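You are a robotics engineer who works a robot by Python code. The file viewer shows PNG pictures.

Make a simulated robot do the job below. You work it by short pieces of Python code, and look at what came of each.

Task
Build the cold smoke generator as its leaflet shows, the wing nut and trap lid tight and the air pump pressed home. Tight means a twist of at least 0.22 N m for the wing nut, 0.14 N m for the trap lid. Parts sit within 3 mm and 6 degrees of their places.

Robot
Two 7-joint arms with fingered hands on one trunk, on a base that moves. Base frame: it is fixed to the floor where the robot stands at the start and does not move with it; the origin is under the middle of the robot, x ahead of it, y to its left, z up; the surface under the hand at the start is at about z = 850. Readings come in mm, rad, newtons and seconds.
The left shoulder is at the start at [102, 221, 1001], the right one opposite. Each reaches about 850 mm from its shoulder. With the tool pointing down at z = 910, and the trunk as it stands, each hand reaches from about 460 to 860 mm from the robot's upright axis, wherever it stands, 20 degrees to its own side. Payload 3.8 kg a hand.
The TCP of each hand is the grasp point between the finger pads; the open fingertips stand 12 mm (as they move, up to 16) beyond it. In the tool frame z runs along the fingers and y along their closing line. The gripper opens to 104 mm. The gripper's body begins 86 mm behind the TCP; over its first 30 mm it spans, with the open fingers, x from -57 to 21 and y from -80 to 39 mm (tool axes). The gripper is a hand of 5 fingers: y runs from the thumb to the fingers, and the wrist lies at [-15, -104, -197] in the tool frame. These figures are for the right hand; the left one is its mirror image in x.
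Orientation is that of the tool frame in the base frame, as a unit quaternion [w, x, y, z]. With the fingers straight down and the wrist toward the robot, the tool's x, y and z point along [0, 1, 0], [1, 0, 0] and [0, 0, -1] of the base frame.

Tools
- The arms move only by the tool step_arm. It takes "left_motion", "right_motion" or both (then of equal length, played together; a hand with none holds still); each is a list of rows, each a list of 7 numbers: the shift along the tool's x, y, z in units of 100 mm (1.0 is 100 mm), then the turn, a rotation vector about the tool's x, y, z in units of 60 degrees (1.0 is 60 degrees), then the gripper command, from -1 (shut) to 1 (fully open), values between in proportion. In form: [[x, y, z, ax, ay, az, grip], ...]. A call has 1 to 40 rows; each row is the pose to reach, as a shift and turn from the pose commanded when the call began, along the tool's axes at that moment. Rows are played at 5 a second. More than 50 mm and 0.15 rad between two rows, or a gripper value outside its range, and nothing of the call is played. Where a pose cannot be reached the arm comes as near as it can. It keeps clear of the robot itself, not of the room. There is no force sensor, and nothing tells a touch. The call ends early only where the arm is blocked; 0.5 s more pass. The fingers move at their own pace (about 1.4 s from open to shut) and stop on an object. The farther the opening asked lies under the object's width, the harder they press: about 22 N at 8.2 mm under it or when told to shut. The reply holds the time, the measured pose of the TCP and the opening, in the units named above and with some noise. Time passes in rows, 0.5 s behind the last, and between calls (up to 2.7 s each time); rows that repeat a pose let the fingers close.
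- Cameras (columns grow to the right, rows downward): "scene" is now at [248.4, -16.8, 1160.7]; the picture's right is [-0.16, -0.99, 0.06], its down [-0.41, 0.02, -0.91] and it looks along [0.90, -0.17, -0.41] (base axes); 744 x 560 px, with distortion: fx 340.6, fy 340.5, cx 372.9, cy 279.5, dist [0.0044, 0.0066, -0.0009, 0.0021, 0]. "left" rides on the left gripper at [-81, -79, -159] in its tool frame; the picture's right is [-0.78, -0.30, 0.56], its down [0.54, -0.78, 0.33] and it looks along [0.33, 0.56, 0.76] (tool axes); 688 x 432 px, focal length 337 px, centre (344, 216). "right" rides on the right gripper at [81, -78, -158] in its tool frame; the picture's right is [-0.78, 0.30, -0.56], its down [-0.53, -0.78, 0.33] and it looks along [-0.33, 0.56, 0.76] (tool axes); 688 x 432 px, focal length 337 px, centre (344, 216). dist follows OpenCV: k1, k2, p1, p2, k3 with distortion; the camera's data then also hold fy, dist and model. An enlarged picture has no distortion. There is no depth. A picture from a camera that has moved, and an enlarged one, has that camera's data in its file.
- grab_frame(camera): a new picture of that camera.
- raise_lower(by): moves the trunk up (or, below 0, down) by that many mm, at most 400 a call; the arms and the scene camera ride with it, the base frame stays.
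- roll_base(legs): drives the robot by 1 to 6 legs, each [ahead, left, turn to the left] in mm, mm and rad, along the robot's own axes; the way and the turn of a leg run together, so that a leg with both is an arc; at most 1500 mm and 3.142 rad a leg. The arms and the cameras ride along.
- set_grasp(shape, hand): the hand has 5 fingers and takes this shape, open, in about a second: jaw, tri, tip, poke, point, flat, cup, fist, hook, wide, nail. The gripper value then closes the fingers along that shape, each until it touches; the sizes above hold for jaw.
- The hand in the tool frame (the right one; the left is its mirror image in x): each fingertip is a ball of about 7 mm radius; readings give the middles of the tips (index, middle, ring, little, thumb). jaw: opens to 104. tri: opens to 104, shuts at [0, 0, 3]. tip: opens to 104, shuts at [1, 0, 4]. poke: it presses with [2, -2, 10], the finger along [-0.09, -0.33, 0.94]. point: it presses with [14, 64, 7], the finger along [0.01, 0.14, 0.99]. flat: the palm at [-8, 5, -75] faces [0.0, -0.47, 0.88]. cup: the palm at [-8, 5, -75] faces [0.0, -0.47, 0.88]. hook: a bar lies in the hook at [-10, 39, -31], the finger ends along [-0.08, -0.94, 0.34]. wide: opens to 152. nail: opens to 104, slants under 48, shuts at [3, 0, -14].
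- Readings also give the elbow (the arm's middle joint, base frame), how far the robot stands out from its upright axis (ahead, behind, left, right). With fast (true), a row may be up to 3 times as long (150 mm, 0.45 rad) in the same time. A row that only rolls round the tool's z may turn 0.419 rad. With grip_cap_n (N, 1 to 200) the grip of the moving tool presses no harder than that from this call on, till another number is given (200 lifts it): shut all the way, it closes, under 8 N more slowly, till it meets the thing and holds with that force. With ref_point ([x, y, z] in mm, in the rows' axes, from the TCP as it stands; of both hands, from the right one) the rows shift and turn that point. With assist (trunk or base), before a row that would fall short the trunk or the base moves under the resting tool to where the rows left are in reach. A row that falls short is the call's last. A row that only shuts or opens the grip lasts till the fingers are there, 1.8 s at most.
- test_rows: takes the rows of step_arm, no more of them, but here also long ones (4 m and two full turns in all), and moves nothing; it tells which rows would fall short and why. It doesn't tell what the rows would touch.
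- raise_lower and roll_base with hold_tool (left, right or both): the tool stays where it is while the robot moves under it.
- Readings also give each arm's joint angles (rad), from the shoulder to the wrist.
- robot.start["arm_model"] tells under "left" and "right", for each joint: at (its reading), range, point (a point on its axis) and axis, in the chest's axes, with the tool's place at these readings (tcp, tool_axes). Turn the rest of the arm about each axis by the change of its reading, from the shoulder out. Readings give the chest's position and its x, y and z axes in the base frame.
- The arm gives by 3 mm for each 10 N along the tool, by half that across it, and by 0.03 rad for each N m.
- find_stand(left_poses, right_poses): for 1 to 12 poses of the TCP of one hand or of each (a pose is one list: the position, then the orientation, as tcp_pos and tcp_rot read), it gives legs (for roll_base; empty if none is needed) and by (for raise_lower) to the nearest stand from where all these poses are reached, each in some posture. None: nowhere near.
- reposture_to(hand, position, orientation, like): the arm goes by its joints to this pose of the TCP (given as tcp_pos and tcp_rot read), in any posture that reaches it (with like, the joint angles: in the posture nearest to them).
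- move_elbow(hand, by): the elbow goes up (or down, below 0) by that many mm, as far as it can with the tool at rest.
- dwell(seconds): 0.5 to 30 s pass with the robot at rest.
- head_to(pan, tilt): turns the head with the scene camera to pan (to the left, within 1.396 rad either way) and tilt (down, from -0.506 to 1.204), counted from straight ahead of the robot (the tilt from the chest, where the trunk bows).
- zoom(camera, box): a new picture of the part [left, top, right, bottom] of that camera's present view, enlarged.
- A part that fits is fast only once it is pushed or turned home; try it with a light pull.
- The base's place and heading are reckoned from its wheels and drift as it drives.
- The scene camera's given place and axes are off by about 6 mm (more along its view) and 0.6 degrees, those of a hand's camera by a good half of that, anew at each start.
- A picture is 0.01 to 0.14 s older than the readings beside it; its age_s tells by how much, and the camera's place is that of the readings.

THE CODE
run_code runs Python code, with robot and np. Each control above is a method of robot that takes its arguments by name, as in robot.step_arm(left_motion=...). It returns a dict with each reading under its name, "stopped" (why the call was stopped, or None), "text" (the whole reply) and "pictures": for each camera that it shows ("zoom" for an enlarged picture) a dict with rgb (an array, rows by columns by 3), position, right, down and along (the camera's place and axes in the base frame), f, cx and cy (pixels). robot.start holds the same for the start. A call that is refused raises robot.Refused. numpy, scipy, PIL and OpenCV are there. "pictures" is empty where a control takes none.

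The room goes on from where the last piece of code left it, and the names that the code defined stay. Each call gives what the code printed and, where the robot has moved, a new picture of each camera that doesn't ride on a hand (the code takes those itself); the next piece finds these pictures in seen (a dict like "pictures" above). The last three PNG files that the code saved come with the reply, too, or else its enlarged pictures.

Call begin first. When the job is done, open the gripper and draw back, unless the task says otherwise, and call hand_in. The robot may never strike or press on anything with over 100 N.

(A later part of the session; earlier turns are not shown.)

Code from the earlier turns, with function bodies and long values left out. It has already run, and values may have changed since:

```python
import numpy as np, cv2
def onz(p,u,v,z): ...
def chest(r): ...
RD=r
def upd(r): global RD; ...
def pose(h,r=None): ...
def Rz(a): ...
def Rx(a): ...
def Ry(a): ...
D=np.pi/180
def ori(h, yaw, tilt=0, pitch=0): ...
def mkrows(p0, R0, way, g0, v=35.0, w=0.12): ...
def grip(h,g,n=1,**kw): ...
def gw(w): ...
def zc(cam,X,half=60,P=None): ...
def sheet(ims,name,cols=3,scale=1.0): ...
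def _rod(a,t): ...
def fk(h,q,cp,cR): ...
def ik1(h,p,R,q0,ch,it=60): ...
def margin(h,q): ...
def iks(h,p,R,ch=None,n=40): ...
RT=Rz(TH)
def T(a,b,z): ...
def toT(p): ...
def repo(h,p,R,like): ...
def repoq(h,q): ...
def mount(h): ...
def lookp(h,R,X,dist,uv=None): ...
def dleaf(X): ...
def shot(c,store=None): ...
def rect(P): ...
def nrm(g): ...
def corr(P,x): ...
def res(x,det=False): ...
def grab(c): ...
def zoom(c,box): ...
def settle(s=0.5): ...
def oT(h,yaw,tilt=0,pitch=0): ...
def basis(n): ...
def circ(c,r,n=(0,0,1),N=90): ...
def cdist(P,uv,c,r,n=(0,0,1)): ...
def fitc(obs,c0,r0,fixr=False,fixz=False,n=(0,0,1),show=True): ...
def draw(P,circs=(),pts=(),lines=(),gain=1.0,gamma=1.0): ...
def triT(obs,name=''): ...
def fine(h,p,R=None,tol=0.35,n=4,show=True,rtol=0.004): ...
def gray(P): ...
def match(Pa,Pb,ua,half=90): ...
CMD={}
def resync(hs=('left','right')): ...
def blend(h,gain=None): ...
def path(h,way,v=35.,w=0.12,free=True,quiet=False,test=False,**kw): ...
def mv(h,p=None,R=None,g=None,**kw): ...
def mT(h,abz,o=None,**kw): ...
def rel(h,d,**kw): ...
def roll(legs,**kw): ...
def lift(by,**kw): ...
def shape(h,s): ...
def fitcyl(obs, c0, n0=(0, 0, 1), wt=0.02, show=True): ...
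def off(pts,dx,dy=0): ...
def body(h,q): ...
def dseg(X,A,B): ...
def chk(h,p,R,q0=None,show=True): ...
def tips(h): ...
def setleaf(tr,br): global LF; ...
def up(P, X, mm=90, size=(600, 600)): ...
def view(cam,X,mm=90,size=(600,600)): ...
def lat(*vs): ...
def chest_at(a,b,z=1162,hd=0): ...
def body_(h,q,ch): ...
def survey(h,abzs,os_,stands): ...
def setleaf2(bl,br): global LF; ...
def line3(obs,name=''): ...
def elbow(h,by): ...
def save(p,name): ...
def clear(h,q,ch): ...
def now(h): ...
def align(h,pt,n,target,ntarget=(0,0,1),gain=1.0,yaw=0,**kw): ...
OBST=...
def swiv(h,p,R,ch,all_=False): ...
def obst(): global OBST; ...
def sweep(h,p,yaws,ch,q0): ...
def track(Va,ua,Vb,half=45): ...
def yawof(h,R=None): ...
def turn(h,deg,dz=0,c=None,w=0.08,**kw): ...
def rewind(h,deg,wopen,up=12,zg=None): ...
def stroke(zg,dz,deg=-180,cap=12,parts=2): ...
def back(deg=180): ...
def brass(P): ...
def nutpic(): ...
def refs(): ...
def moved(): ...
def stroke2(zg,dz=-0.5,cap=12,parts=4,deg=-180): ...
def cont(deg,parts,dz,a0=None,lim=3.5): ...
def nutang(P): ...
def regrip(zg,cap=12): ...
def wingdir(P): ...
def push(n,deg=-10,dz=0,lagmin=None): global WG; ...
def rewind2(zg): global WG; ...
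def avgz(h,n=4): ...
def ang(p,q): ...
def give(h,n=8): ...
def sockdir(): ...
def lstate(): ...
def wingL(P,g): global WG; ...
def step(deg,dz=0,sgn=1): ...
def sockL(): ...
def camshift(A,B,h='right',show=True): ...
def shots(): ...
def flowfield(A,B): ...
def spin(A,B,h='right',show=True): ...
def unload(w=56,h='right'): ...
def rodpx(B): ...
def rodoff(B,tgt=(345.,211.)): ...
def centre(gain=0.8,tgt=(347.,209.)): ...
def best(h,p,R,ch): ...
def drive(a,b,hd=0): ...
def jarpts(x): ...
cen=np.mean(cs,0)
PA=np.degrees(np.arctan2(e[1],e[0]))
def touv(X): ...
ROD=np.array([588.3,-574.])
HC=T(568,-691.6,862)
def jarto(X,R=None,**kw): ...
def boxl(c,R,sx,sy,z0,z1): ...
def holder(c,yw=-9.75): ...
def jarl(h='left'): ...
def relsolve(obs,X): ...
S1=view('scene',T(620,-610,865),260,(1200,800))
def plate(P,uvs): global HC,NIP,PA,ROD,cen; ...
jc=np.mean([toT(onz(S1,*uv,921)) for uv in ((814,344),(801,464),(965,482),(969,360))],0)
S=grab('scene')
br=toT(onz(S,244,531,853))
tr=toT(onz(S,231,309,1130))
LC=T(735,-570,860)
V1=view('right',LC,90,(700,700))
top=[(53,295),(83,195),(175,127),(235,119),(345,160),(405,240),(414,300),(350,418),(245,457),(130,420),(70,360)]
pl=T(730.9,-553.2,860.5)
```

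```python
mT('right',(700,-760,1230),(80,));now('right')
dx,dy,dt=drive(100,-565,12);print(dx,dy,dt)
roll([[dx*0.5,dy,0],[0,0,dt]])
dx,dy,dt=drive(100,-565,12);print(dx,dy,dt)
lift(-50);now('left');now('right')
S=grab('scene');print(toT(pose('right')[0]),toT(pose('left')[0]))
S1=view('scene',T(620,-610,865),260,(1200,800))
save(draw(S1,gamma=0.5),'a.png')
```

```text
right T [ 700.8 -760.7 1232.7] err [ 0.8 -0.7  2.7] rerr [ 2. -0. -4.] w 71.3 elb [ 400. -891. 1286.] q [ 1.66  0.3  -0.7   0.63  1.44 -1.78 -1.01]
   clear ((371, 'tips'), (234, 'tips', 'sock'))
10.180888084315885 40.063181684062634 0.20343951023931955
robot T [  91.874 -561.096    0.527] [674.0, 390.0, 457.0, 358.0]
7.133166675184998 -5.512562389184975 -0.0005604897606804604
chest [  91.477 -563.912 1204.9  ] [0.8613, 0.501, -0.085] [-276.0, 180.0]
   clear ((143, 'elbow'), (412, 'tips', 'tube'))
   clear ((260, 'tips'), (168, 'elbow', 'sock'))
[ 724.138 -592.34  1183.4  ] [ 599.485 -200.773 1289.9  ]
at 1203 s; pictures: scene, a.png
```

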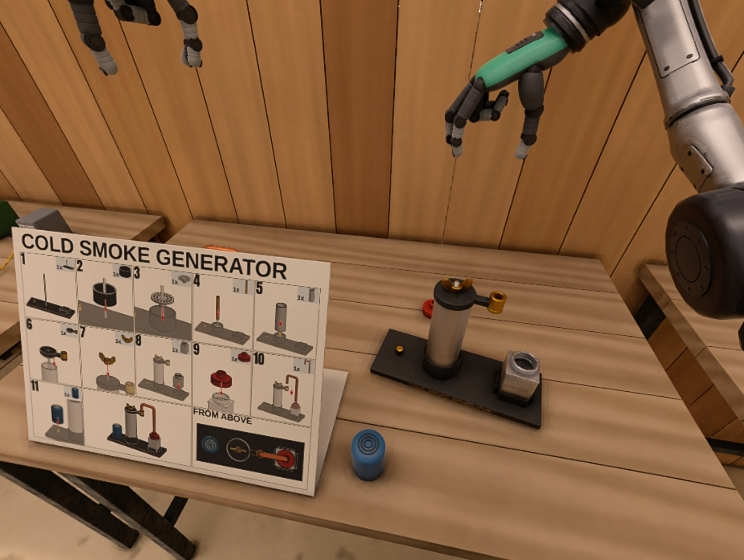

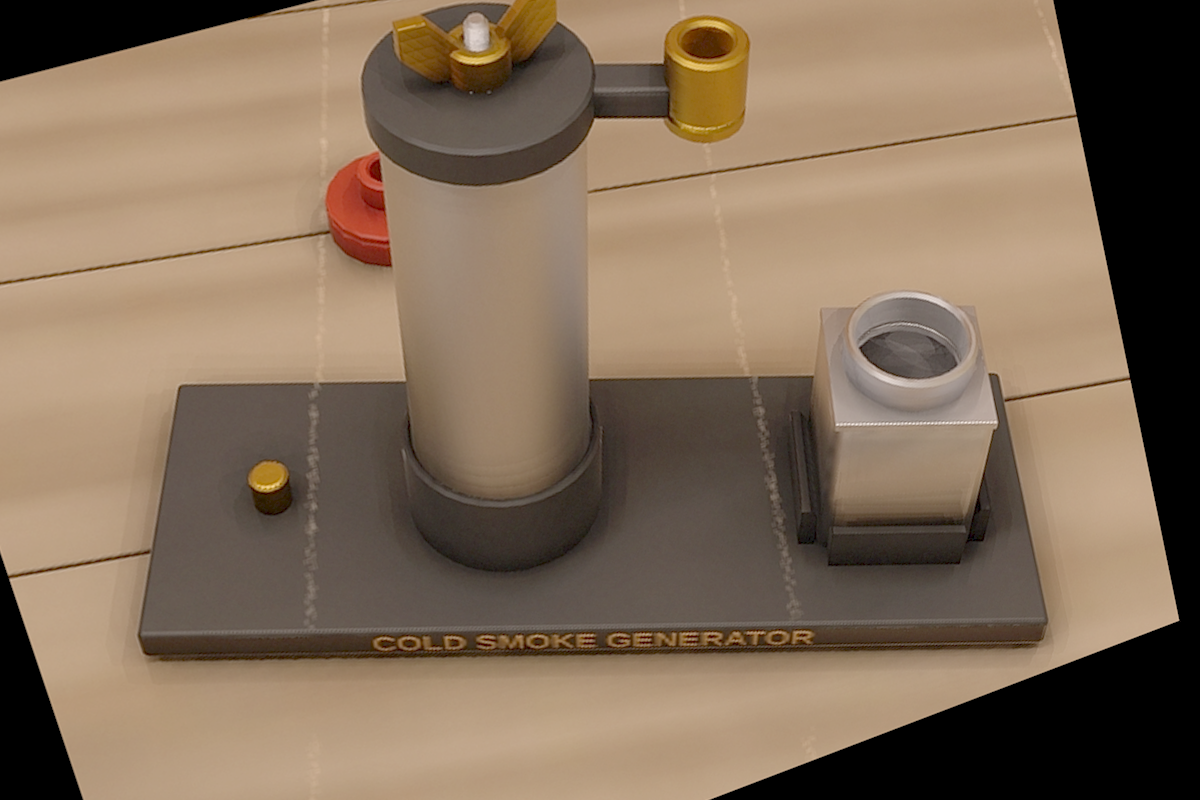

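```python
plate(S1,((179,385),(138,633),(1047,620),(998,374)))
OBST['jar']=((*toT(HC)[:2],862),(*toT(HC)[:2],915),30)
pl=T(731,-553,860.5)
for z in (1050,950,861): chk('right',pl+[0,0,z-860.5],oT('right',100))
mv('right',pl+[0,0,190],oT('right',100));now('right')
mv('right',pl+[0,0,90],v=20);now('right')
V1=view('right',pl,80,(700,700));save(draw(V1,gamma=0.7,circs=[(T(731,-553,862.5),23.3)]),'a.png')
```

```text
plate [ 583.7 -600.5  862. ] dir -99.64 size 270.2 98.0 rod [ 588.5 -572.3] holder [ 568.5 -690.   862. ] nip [ 600.4 -501.9  862. ]
ik True [ 1.38  0.17 -0.4   0.72  1.12 -1.77 -1.2 ] m 0.24 elb [ 464. -749. 1149.] wr [ 764. -653. 1247.] leaf (231, 'palm') {'tube': (112, 'tips'), 'rod': (132, 'palm'), 'sock': (120, 'fore'), 'jar': (168, 'elbow')}
ik True [ 1.22  0.17 -0.42  0.71  1.1  -1.64 -1.31] m 0.37 elb [ 452. -752. 1105.] wr [ 764. -653. 1147.] leaf (242, 'cam') {'tube': (83, 'cam'), 'rod': (89, 'cam'), 'sock': (70, 'fore'), 'jar': (136, 'elbow')}
ik True [ 1.19  0.12 -0.43  0.48  1.08 -1.47 -1.49] m 0.45 elb [ 447. -737. 1095.] wr [ 764. -653. 1058.] leaf (240, 'elbow') {'tube': (44, 'cam'), 'rod': (70, 'cam'), 'sock': (33, 'fore'), 'jar': (91, 'cam')}
right T [ 730.9 -552.1 1049.8] err [-0.1  0.9 -0.7] rerr [4. 6. 1.] w 71.3 elb [ 468. -756. 1152.] q [ 1.4   0.2  -0.51  0.71  1.23 -1.74 -1.19]
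   clear ((232, 'palm'), (109, 'tips', 'tube'))
right T [ 731.5 -551.5  949.4] err [ 0.5  1.5 -1.1] rerr [2. 3. 1.] w 71.3 elb [ 457. -756. 1109.] q [ 1.25  0.2  -0.51  0.7   1.19 -1.61 -1.3 ]
   clear ((242, 'cam'), (73, 'fore', 'sock'))
at 1206 s; pictures: scene, a.png
```

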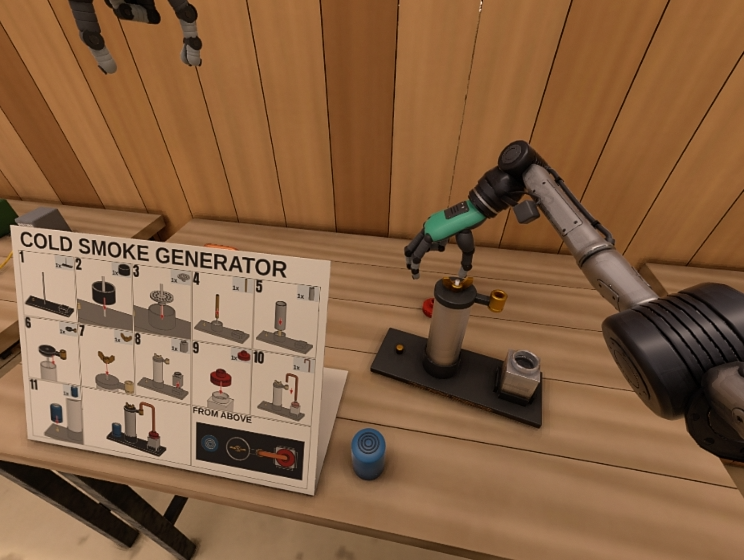

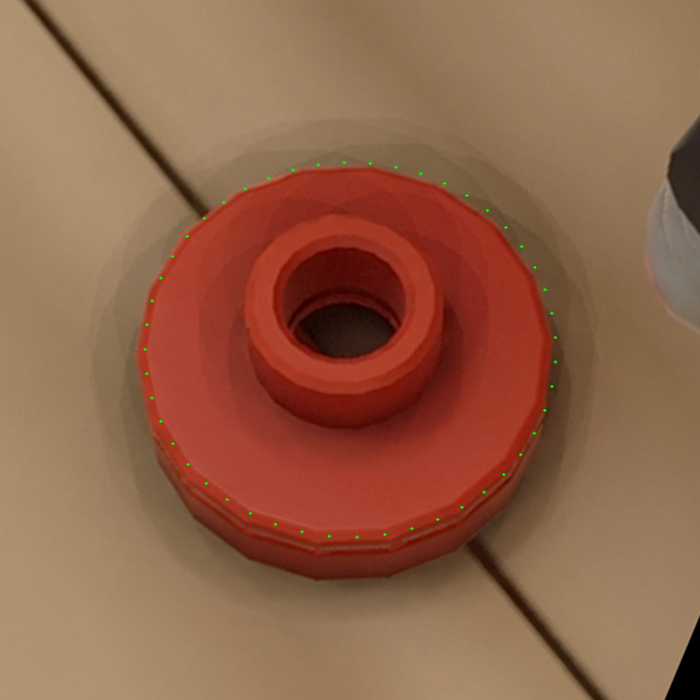

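```python
pl=T(730.2,-553.8,862)
grip('right',gw(64))
mv('right',pl+[0,0,40],v=12);c=now('right')
if c<45: elbow('right',40);now('right')
mv('right',pl+[0,0,8],v=8);now('right')
V1=view('right',pl,100,(700,700));S=view('scene',T(650,-610,980),300,(900,700))
sheet([draw(V1,gamma=0.7,circs=[(T(730.3,-552.9,862.5),23.3)]),draw(S,gamma=0.7)],'a.png',2,1)
```

```text
right w 63.0 [[9.1, 39.2, 3.6], [-10.1, 40.0, 3.8], [-24.0, -7.1, -55.4], [-36.7, -6.8, -62.0], [0.2, -38.0, 3.4]] [867.2, -296.0, 949.7]
right T [ 730.8 -554.4  901.7] err [ 0.6 -0.6 -0.3] rerr [1. 2. 0.] w 64.0 elb [ 451. -754. 1094.] q [ 1.19  0.18 -0.52  0.64  1.18 -1.54 -1.37]
   clear ((249, 'cam'), (49, 'cam', 'sock'))
right T [ 731.9 -553.2  870.8] err [1.7 0.6 0.8] rerr [1. 1. 0.] w 64.0 elb [ 450. -746. 1092.] q [ 1.2   0.15 -0.52  0.52  1.17 -1.48 -1.45]
   clear ((246, 'elbow'), (38, 'fore', 'sock'))
at 1210 s; pictures: scene, a.png
```

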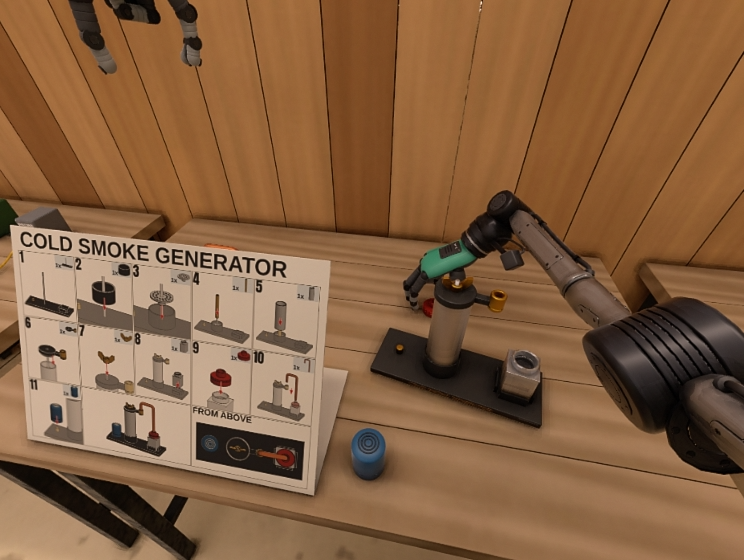

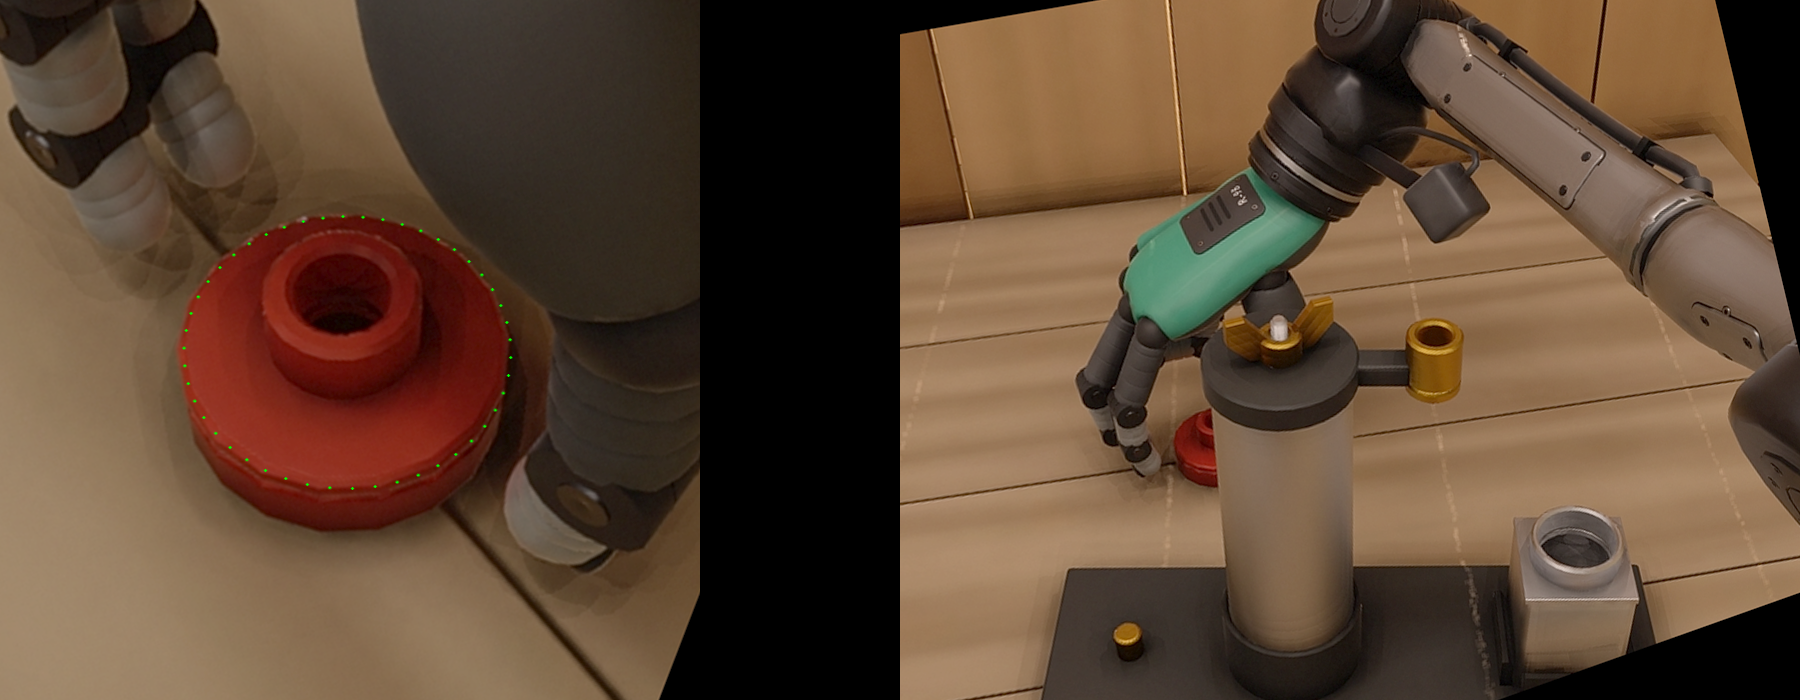

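```python
mv('right',T(728.9,-553.0,861.3),v=4,free=False);now('right')
a_=view('right',pl,100,(700,700))
grip('right',gw(50));grip('right',-1,grip_cap_n=12);settle(0.5)
b_=view('right',pl,100,(700,700));pg_,Rg_=pose('right');print(toT(pg_))
rel('right',(0,0,20),v=6)
c_=view('right',pl+[0,0,20],100,(700,700));print(RD['right_fingertips'],RD['right_gripper_width'])
sheet([draw(i,gamma=0.7) for i in (a_,b_,c_)],'a.png',3,0.75)
```

```text
right T [ 728.4 -551.7  861.7] err [-0.5  1.3  0.4] rerr [ 1. -1.  0.] w 64.0 elb [ 447. -746. 1088.] q [ 1.18  0.15 -0.52  0.53  1.17 -1.47 -1.46]
   clear ((246, 'elbow'), (34, 'fore', 'sock'))
right w 52.9 [[9.0, 31.8, 3.4], [-9.3, 32.0, 3.2], [-24.0, -7.1, -55.4], [-36.4, -8.0, -61.9], [0.0, -34.9, 3.3]] [865.1, -298.0, 861.1]
right w 40.3 [[8.7, 26.7, 3.9], [-8.8, 26.6, 4.1], [-24.6, -7.0, -61.8], [-36.0, -6.6, -66.9], [-0.2, -28.3, 2.9]] [863.9, -296.9, 861.3]
[ 728.371 -551.526  861.3  ]
right T [ 728.9 -553.5  879. ] err [-0.  -0.5 -2.3] rerr [1. 1. 0.] w 40.2 elb [ 449. -752. 1089.] q [ 1.18  0.18 -0.51  0.61  1.17 -1.51 -1.41]
[[8.7, 26.7, 3.9], [-8.8, 26.6, 4.1], [-25.3, -4.4, -64.8], [-37.0, -6.8, -69.9], [0.7, -27.4, 3.3]] 40.2
at 1214 s; pictures: scene, a.png
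```

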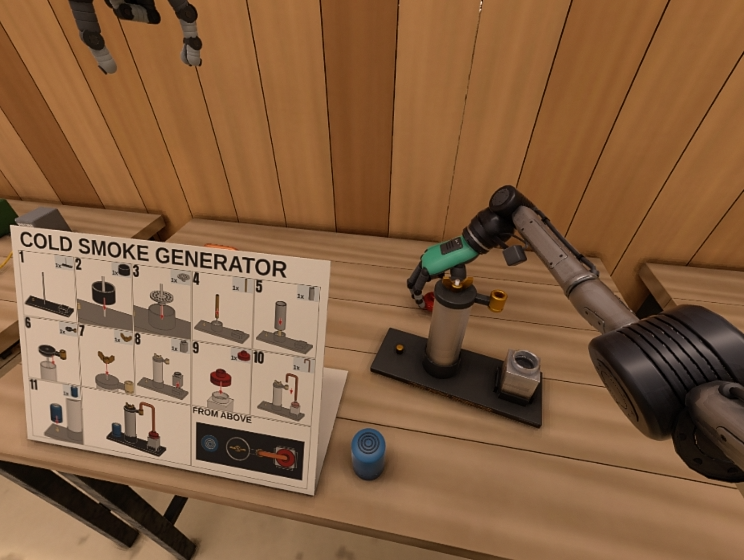

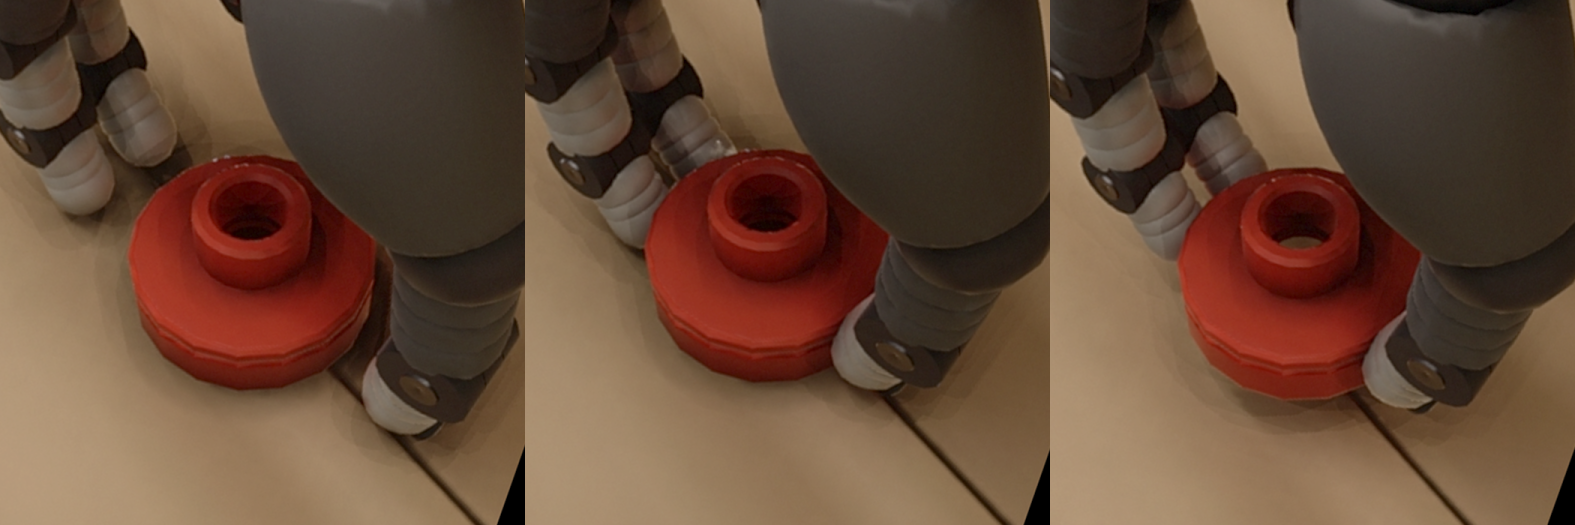

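```python
LBOX=[130,90,310,240]
def lidpic(): return zoom('right',LBOX)
LREF0=lidpic()
rel('right',(0,0,90),v=15);now('right')
rel('right',(0,-10,130),v=25);now('right')
mT('right',(690,-640,1200),(85,),v=25);now('right')
lift(50)
dx,dy,dt=drive(92,-561,0);roll([[0,0,dt]])
dx,dy,dt=drive(75,-650,0);print(dx,dy,dt);roll([[dx,dy,dt]]);now('left');now('right')
print(toT(pose('right')[0]),RD['right_gripper_width'])
S1=view('scene',T(620,-610,865),260,(1200,800))
save(draw(S1,gamma=0.5),'a.png');sheet([draw(LREF0,gamma=0.7),draw(lidpic(),gamma=0.7)],'b.png',2,1)
```

```text
right T [ 727.7 -551.6  970.8] err [-1.2  1.5 -0. ] rerr [ 1. -1.  0.] w 40.2 elb [ 458. -760. 1107.] q [ 1.24  0.21 -0.48  0.78  1.18 -1.66 -1.24]
   clear ((239, 'cam'), (80, 'fore', 'sock'))
right T [ 727.8 -562.8 1100.8] err [-0.8 -0.  -0. ] rerr [1. 1. 0.] w 40.2 elb [ 471. -757. 1178.] q [ 1.49  0.21 -0.48  0.7   1.23 -1.82 -1.15]
   clear ((236, 'palm'), (123, 'tips', 'tube'))
right T [ 689.4 -641.7 1201.6] err [-0.6 -1.7  1.6] rerr [ 0.  0. -7.] w 40.3 elb [ 460. -850. 1194.] q [ 1.53  0.54 -0.6   1.14  1.5  -1.85 -0.69]
   clear ((267, 'tips'), (174, 'tips', 'rod'))
chest [  81.839 -565.381 1255.   ] [0.8634, 0.5023, -0.0472] [-326.0, 130.0]
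robot T [  97.411 -561.544    0.321] [633.0, 392.0, 401.0, 397.0]
-22.76421659959359 -88.36608063496767 -0.0040000000000000036
robot T [  69.266 -654.713    0.318] [633.0, 391.0, 403.0, 395.0]
   clear ((129, 'elbow'), (321, 'tips', 'rod'))
   clear ((424, 'tips'), (275, 'tips', 'sock'))
[ 636.827 -852.064 1250.1  ] 40.6
at 1223 s; pictures: scene, a.png, b.png
```

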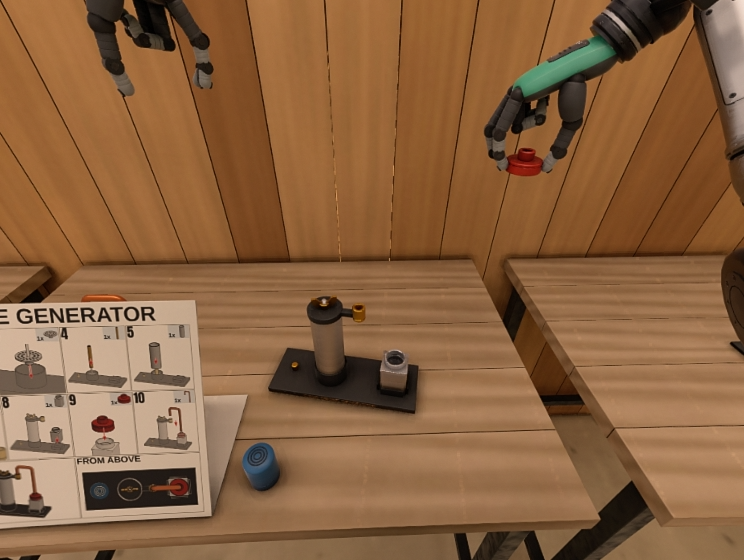

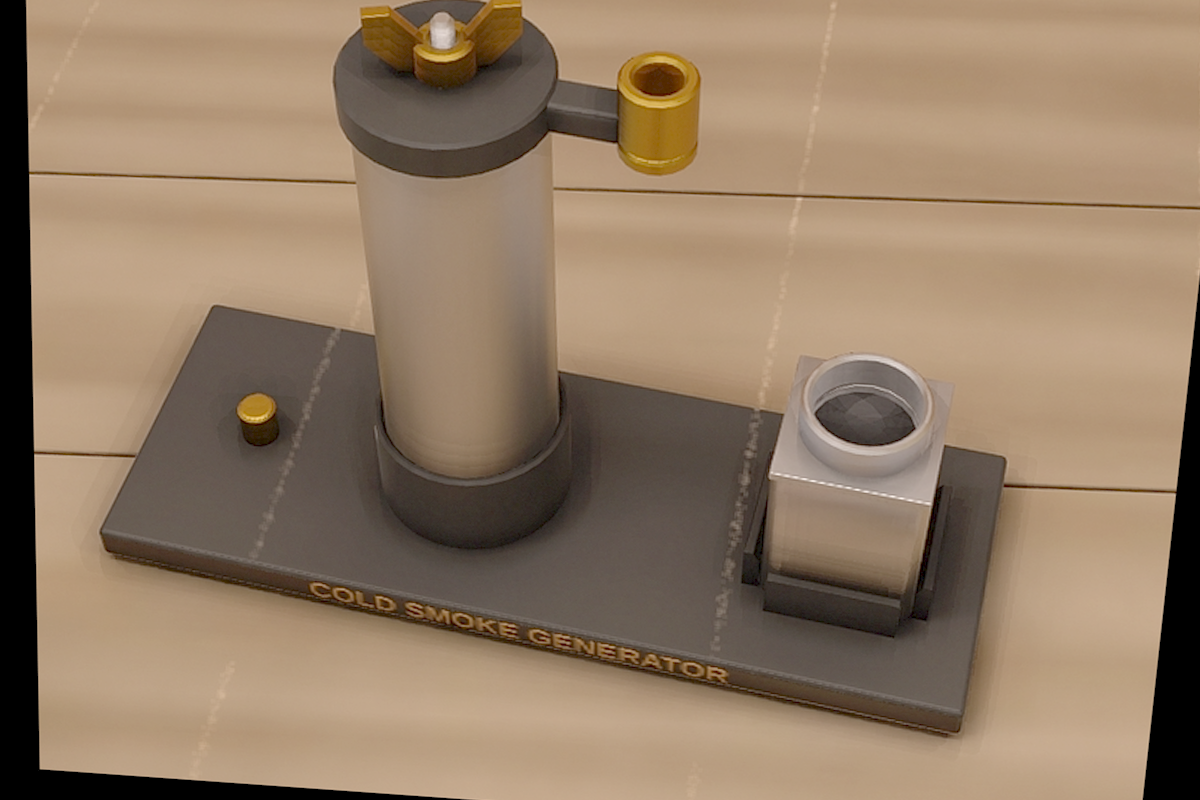

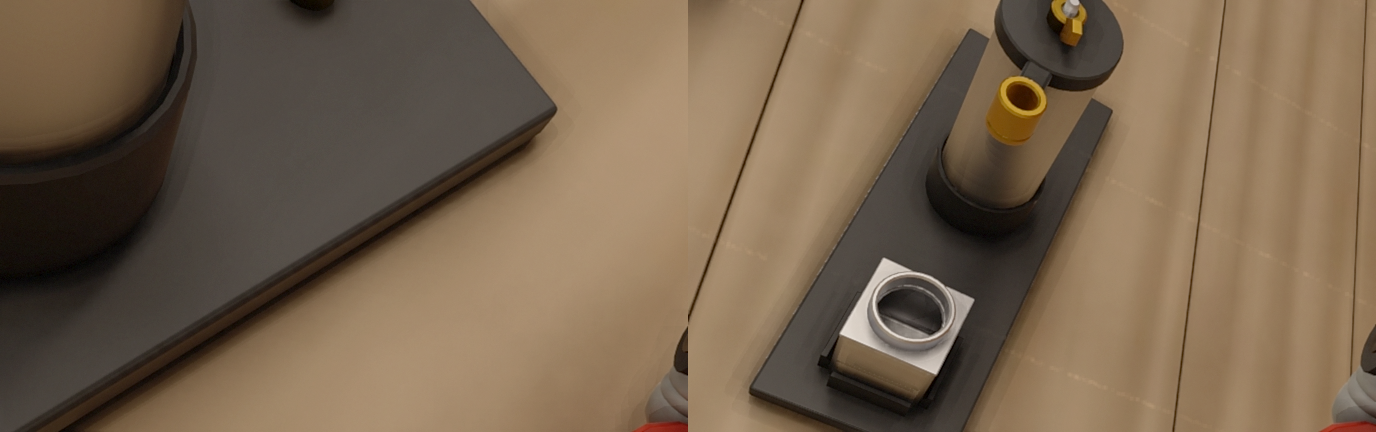

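```python
plate(S1,((213,305),(100,533),(961,714),(1007,457)))
jc=np.mean([toT(onz(S1,*uv,921)) for uv in ((800,355),(769,473),(932,503),(954,383))],0);print('jar',jc)
OBST['jar']=((*jc[:2],862),(*jc[:2],900),25)
LBOX=[240,200,420,340]
p,R=pose('right');LT=np.array([0,-0.5,11.3])
A=lidpic();S=view('scene',p+R@LT,60,(900,600))
cs_=[(p+R@LT,23.3),(p+R@LT+[0,0,12.5],23.3),(p+R@LT+[0,0,24],10.8)]
sheet([draw(A,gamma=0.7,circs=cs_),draw(S,gamma=0.7,circs=cs_)],'a.png',2,1)
```

```text
plate [ 582.9 -600.1  862. ] dir -99.47 size 269.1 98.7 rod [ 587.6 -571.9] holder [ 568.  -689.6  862. ] nip [ 599.4 -501.4  862. ]
jar [ 569.346 -690.221  921.   ]
at 1223 s; pictures: a.png
```

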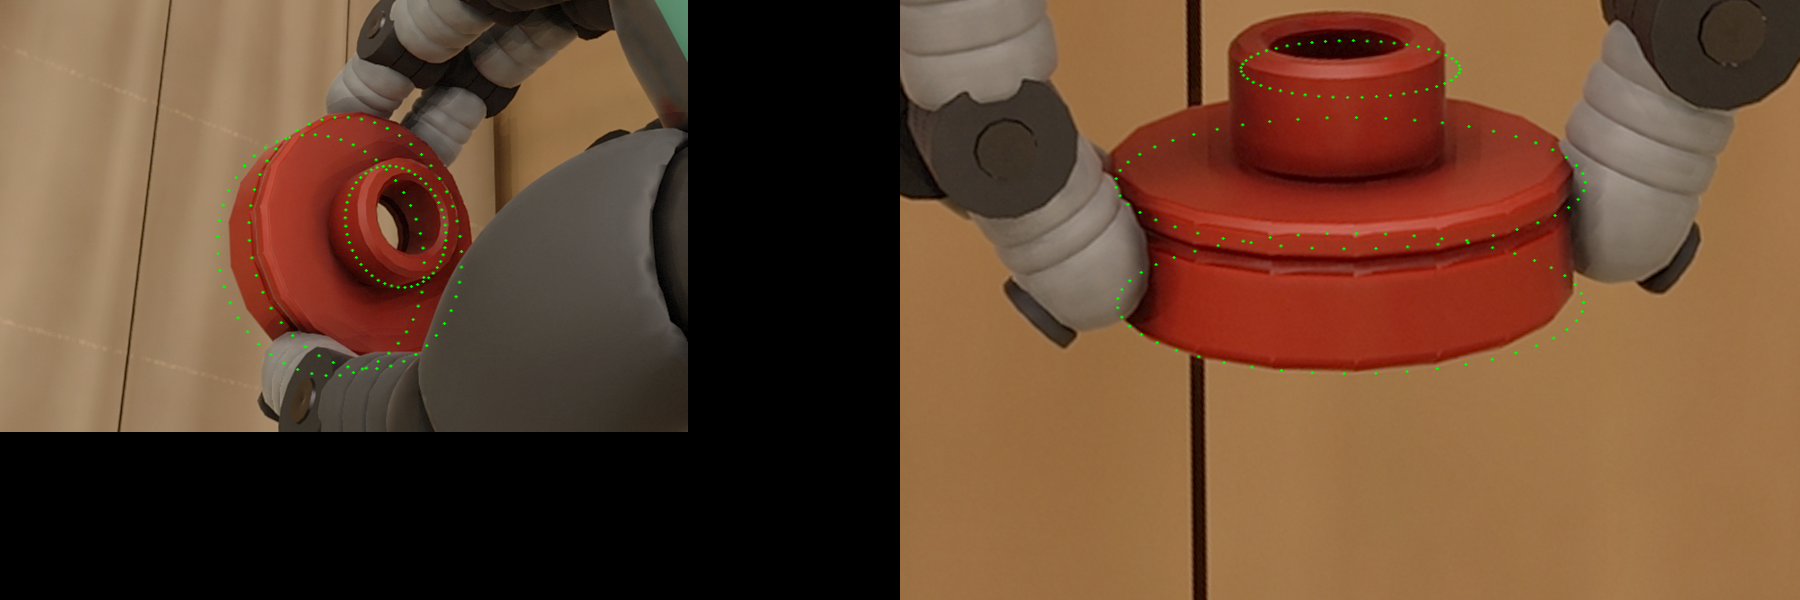

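```python
LT=np.array([0,0,10.]);JN=T(568.6,-689.9,932)
def lidto(X,ps,**kw):
    R=oT('right',ps);return mv('right',np.array(X)-R@LT,R,**kw)
for ps in (35,0,-35): chk('right',JN+[0,0,2],oT('right',ps))
lidto(JN+T(0,-40,230),20,v=25);now('right')
lidto(JN+T(0,-25,110),0,v=20);now('right')
lidto(JN+T(0,0,32),0,v=15);now('right')
A=view('right',JN+[0,0,10],100,(800,800));S=view('scene',JN+[0,0,60],220,(800,800))
p,R=pose('right')
def lidc(): 
    p,R=pose('right');b=p+R@LT;return [(b,23.4),(b+[0,0,13.5],23.3),(b+[0,0,25.5],10.8)]
def sq(c,yw=-9.5): return boxl(c,RT@Rz(yw*D),22.75,22.75,0,0)[:4]
sheet([draw(A,gamma=0.7,circs=lidc()+[(JN,19)],lines=sq(JN-[0,0,11])),draw(S,gamma=0.7)],'a.png',2,1)
```

```text
ik True [ 0.57  0.38 -0.66  1.82  0.56 -1.33  0.15] m 0.68 elb [ 255. -966. 1025.] wr [ 491. -762. 1131.] leaf (203, 'cam') {'tube': (50, 'palm'), 'rod': (77, 'palm'), 'sock': (16, 'palm'), 'jar': (23, 'tips')}
ik True [ 0.59  0.3  -0.79  1.85  0.14 -1.56  0.82] m 0.45 elb [ 262. -941. 1021.] wr [ 464. -705. 1131.] leaf (143, 'cam') {'tube': (64, 'palm'), 'rod': (81, 'cam'), 'sock': (29, 'palm'), 'jar': (23, 'tips')}
ik True [ 0.67  0.14 -0.86  1.68 -0.09 -1.89  1.34] m 0.12 elb [ 284. -891. 1029.] wr [ 474. -642. 1131.] leaf (125, 'cam') {'tube': (29, 'cam'), 'rod': (27, 'cam'), 'sock': (19, 'palm'), 'jar': (23, 'tips')}
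right T [ 569.5 -731.9 1172. ] err [ 0.9 -2.  -0. ] rerr [3. 6. 2.] w 40.5 elb [ 346. -996. 1158.] q [ 1.16  0.5  -0.68  1.91  0.89 -1.78  0.58]
   clear ((292, 'cam'), (143, 'tips', 'sock'))
right T [ 568.  -714.5 1052.3] err [-0.6  0.4  0.3] rerr [-3.  0. -3.] w 40.5 elb [ 321. -992. 1108.] q [ 0.97  0.49 -0.89  1.97  0.53 -1.74  0.96]
   clear ((183, 'cam'), (68, 'tips', 'sock'))
right T [ 568.1 -689.4  972.3] err [-0.5  0.5 -1.7] rerr [-4.  2. -0.] w 40.2 elb [ 311. -977. 1080.] q [ 0.87  0.46 -1.01  1.89  0.39 -1.59  1.03]
   clear ((140, 'cam'), (27, 'palm', 'sock'))
at 1229 s; pictures: scene, a.png
```

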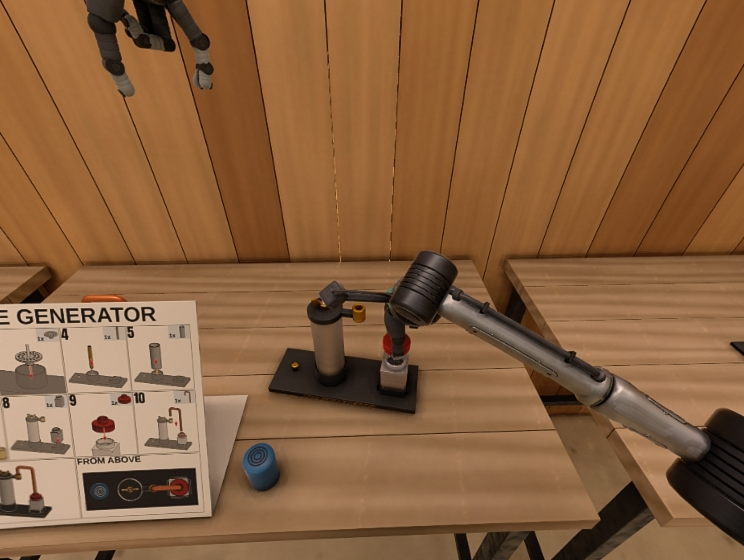

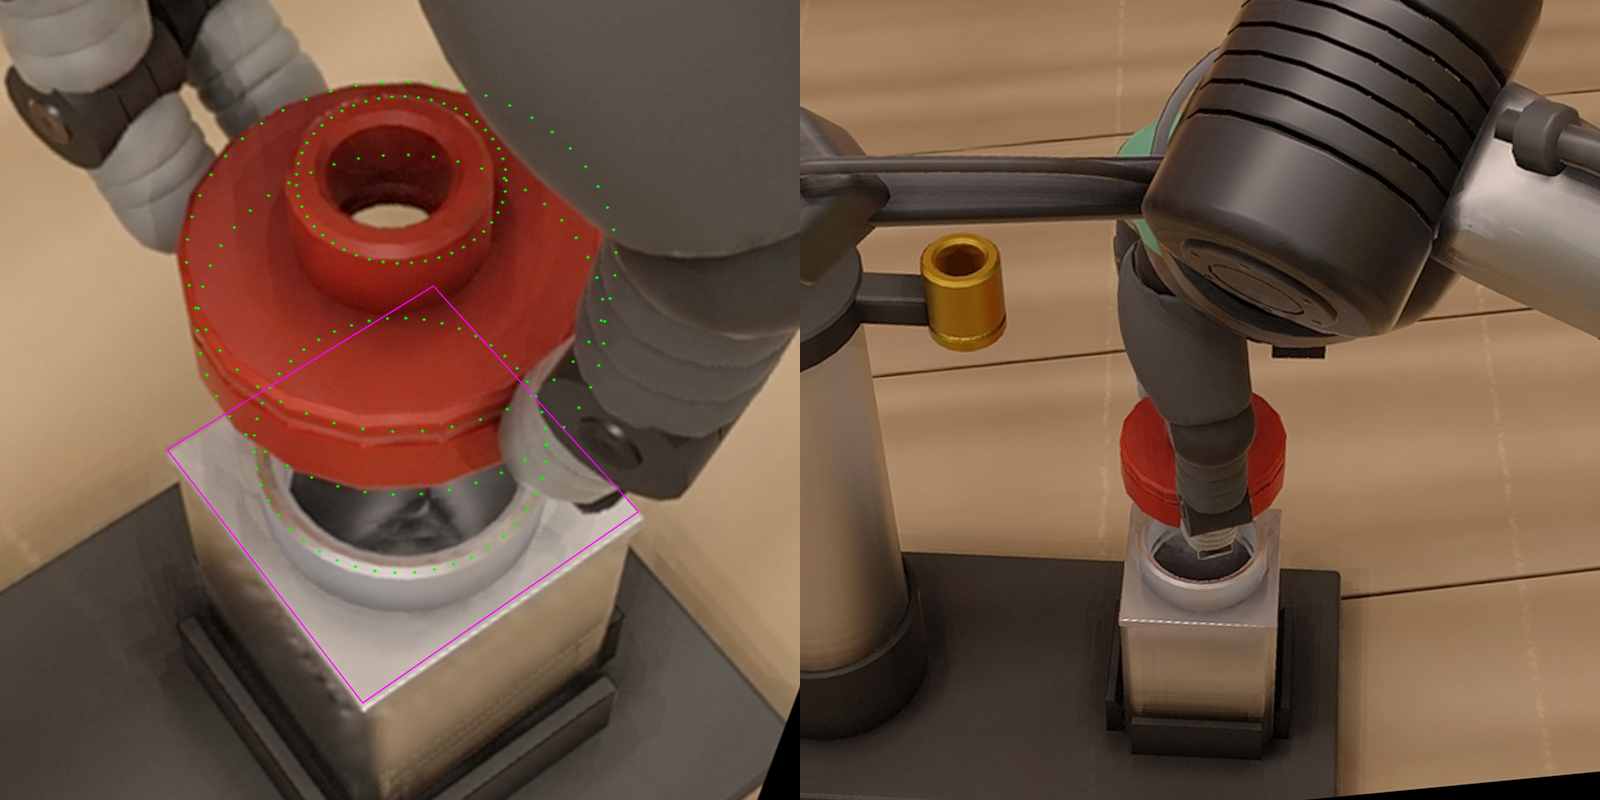

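```python
elbow('right',90);now('right')
turn('right',32,quiet=True)
lidto(JN+T(-0.3,-0.8,9),32,v=8);now('right')
A=view('right',JN+[0,0,5],80,(800,800));S=view('scene',JN+[0,0,5],80,(800,800));S2=view('scene',JN+[0,0,70],200,(800,800))
sheet([draw(A,gamma=0.7,circs=lidc()+[(JN,19)],lines=sq(JN-[0,0,11])),draw(S,gamma=0.7,circs=lidc()+[(JN,19)],lines=sq(JN-[0,0,11]))],'a.png',2,1)
save(draw(S2,gamma=0.7),'b.png')
```

```text
right elbow [  341. -1007.  1166.] [1.251, 0.581, -1.421, 1.888, 0.642, -1.431, 1.307] [ 0.3 -0.3  1.3]
   clear ((139, 'cam'), (26, 'palm', 'sock'))
right T [ 569.  -689.4  952.5] err [0.7 1.3 1.5] rerr [ 4.  2. -1.] w 40.3 elb [  319. -1041.  1170.] q [ 1.24  0.71 -1.44  1.85  0.87 -1.01  0.69]
   clear ((196, 'cam'), (15, 'palm', 'sock'))
at 1233 s; pictures: scene, a.png, b.png
```

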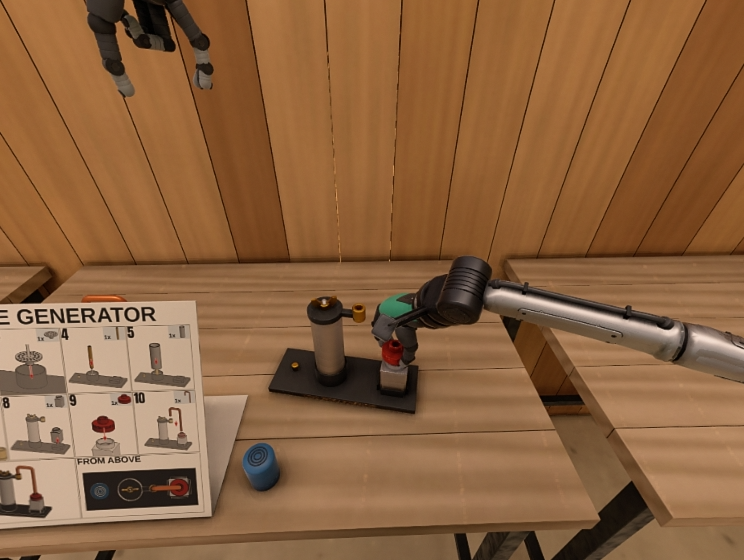

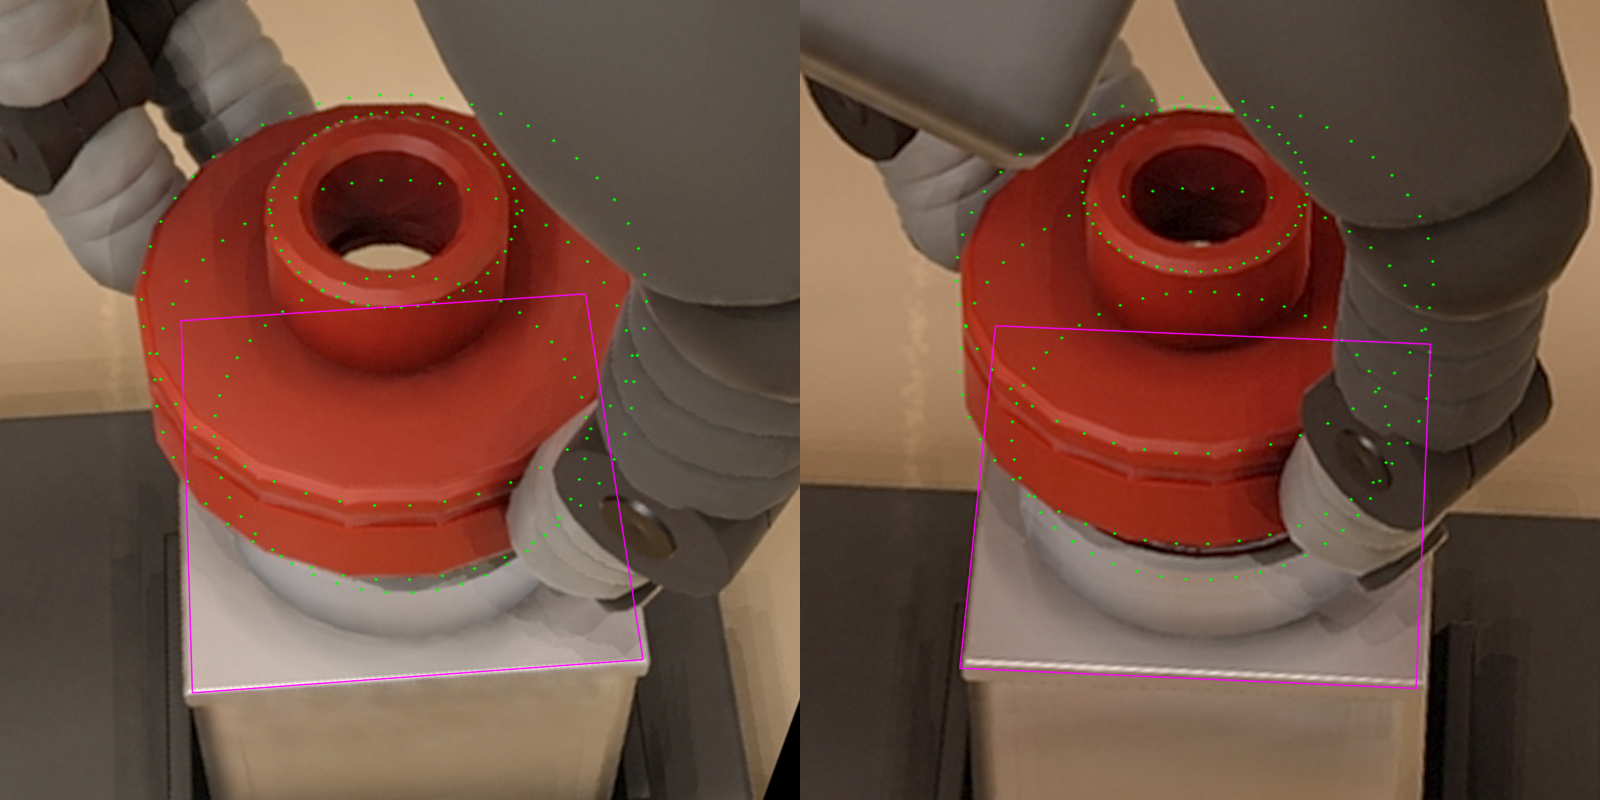

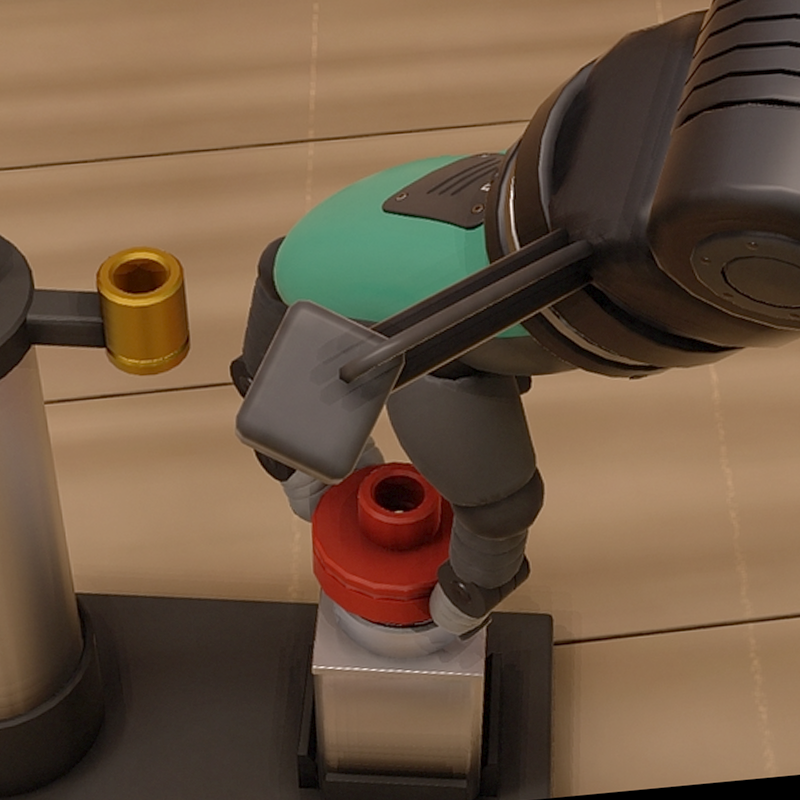

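```python
rel('right',(-0.6,-0.9,-5),v=3,free=False)
def lv(): return view('scene',JN+[0,0,5],80,(640,640))
Sr=lv();save(draw(Sr,gamma=0.7),'c.png')
ims=[Sr]
for k in range(4):
    rel('right',(0,0,-3),v=2,free=False,quiet=True);S=lv();ims.append(S)
    print(k,'cmd z %.1f'%CMD['right'][0][2],'read %.1f'%pose('right')[0][2],'spout',(match(Sr,S,np.array([318.,185.]),60)-[318,185]).round(1),'jar',(match(Sr,S,np.array([150.,545.]),40)-[150,545]).round(1),RD['right_fingertips'][0],RD['right_fingertips'][4])
sheet([draw(i,gamma=0.7) for i in ims]+[draw(view('right',JN+[0,0,5],80,(640,640)),gamma=0.7)],'a.png',3,0.8)
```

```text
right T [ 567.5 -690.9  946.5] err [-0.3  0.4  0.2] rerr [ 5.  0. -1.] w 39.4 elb [  321. -1040.  1165.] q [ 1.23  0.71 -1.44  1.85  0.86 -1.    0.69]
0 cmd z 943.3 read 944.8 spout [5.7 3.8] jar [-0.1 -0.8] [8.4, 26.3, 4.5] [0.7, -27.6, 2.3]
1 cmd z 940.3 read 941.2 spout [-3.8 28.2] jar [  0.9 -16.2] [8.4, 26.3, 4.5] [0.7, -27.6, 2.3]
2 cmd z 937.3 read 940.6 spout [-5.1 41.4] jar [-0.2 -5.3] [7.8, 26.0, 4.0] [0.7, -27.6, 2.3]
3 cmd z 934.3 read 940.1 spout [-5.2 43.8] jar [-0.1 -2.9] [8.6, 25.3, 4.4] [-0.2, -28.2, 2.8]
at 1237 s; pictures: scene, c.png, a.png
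```

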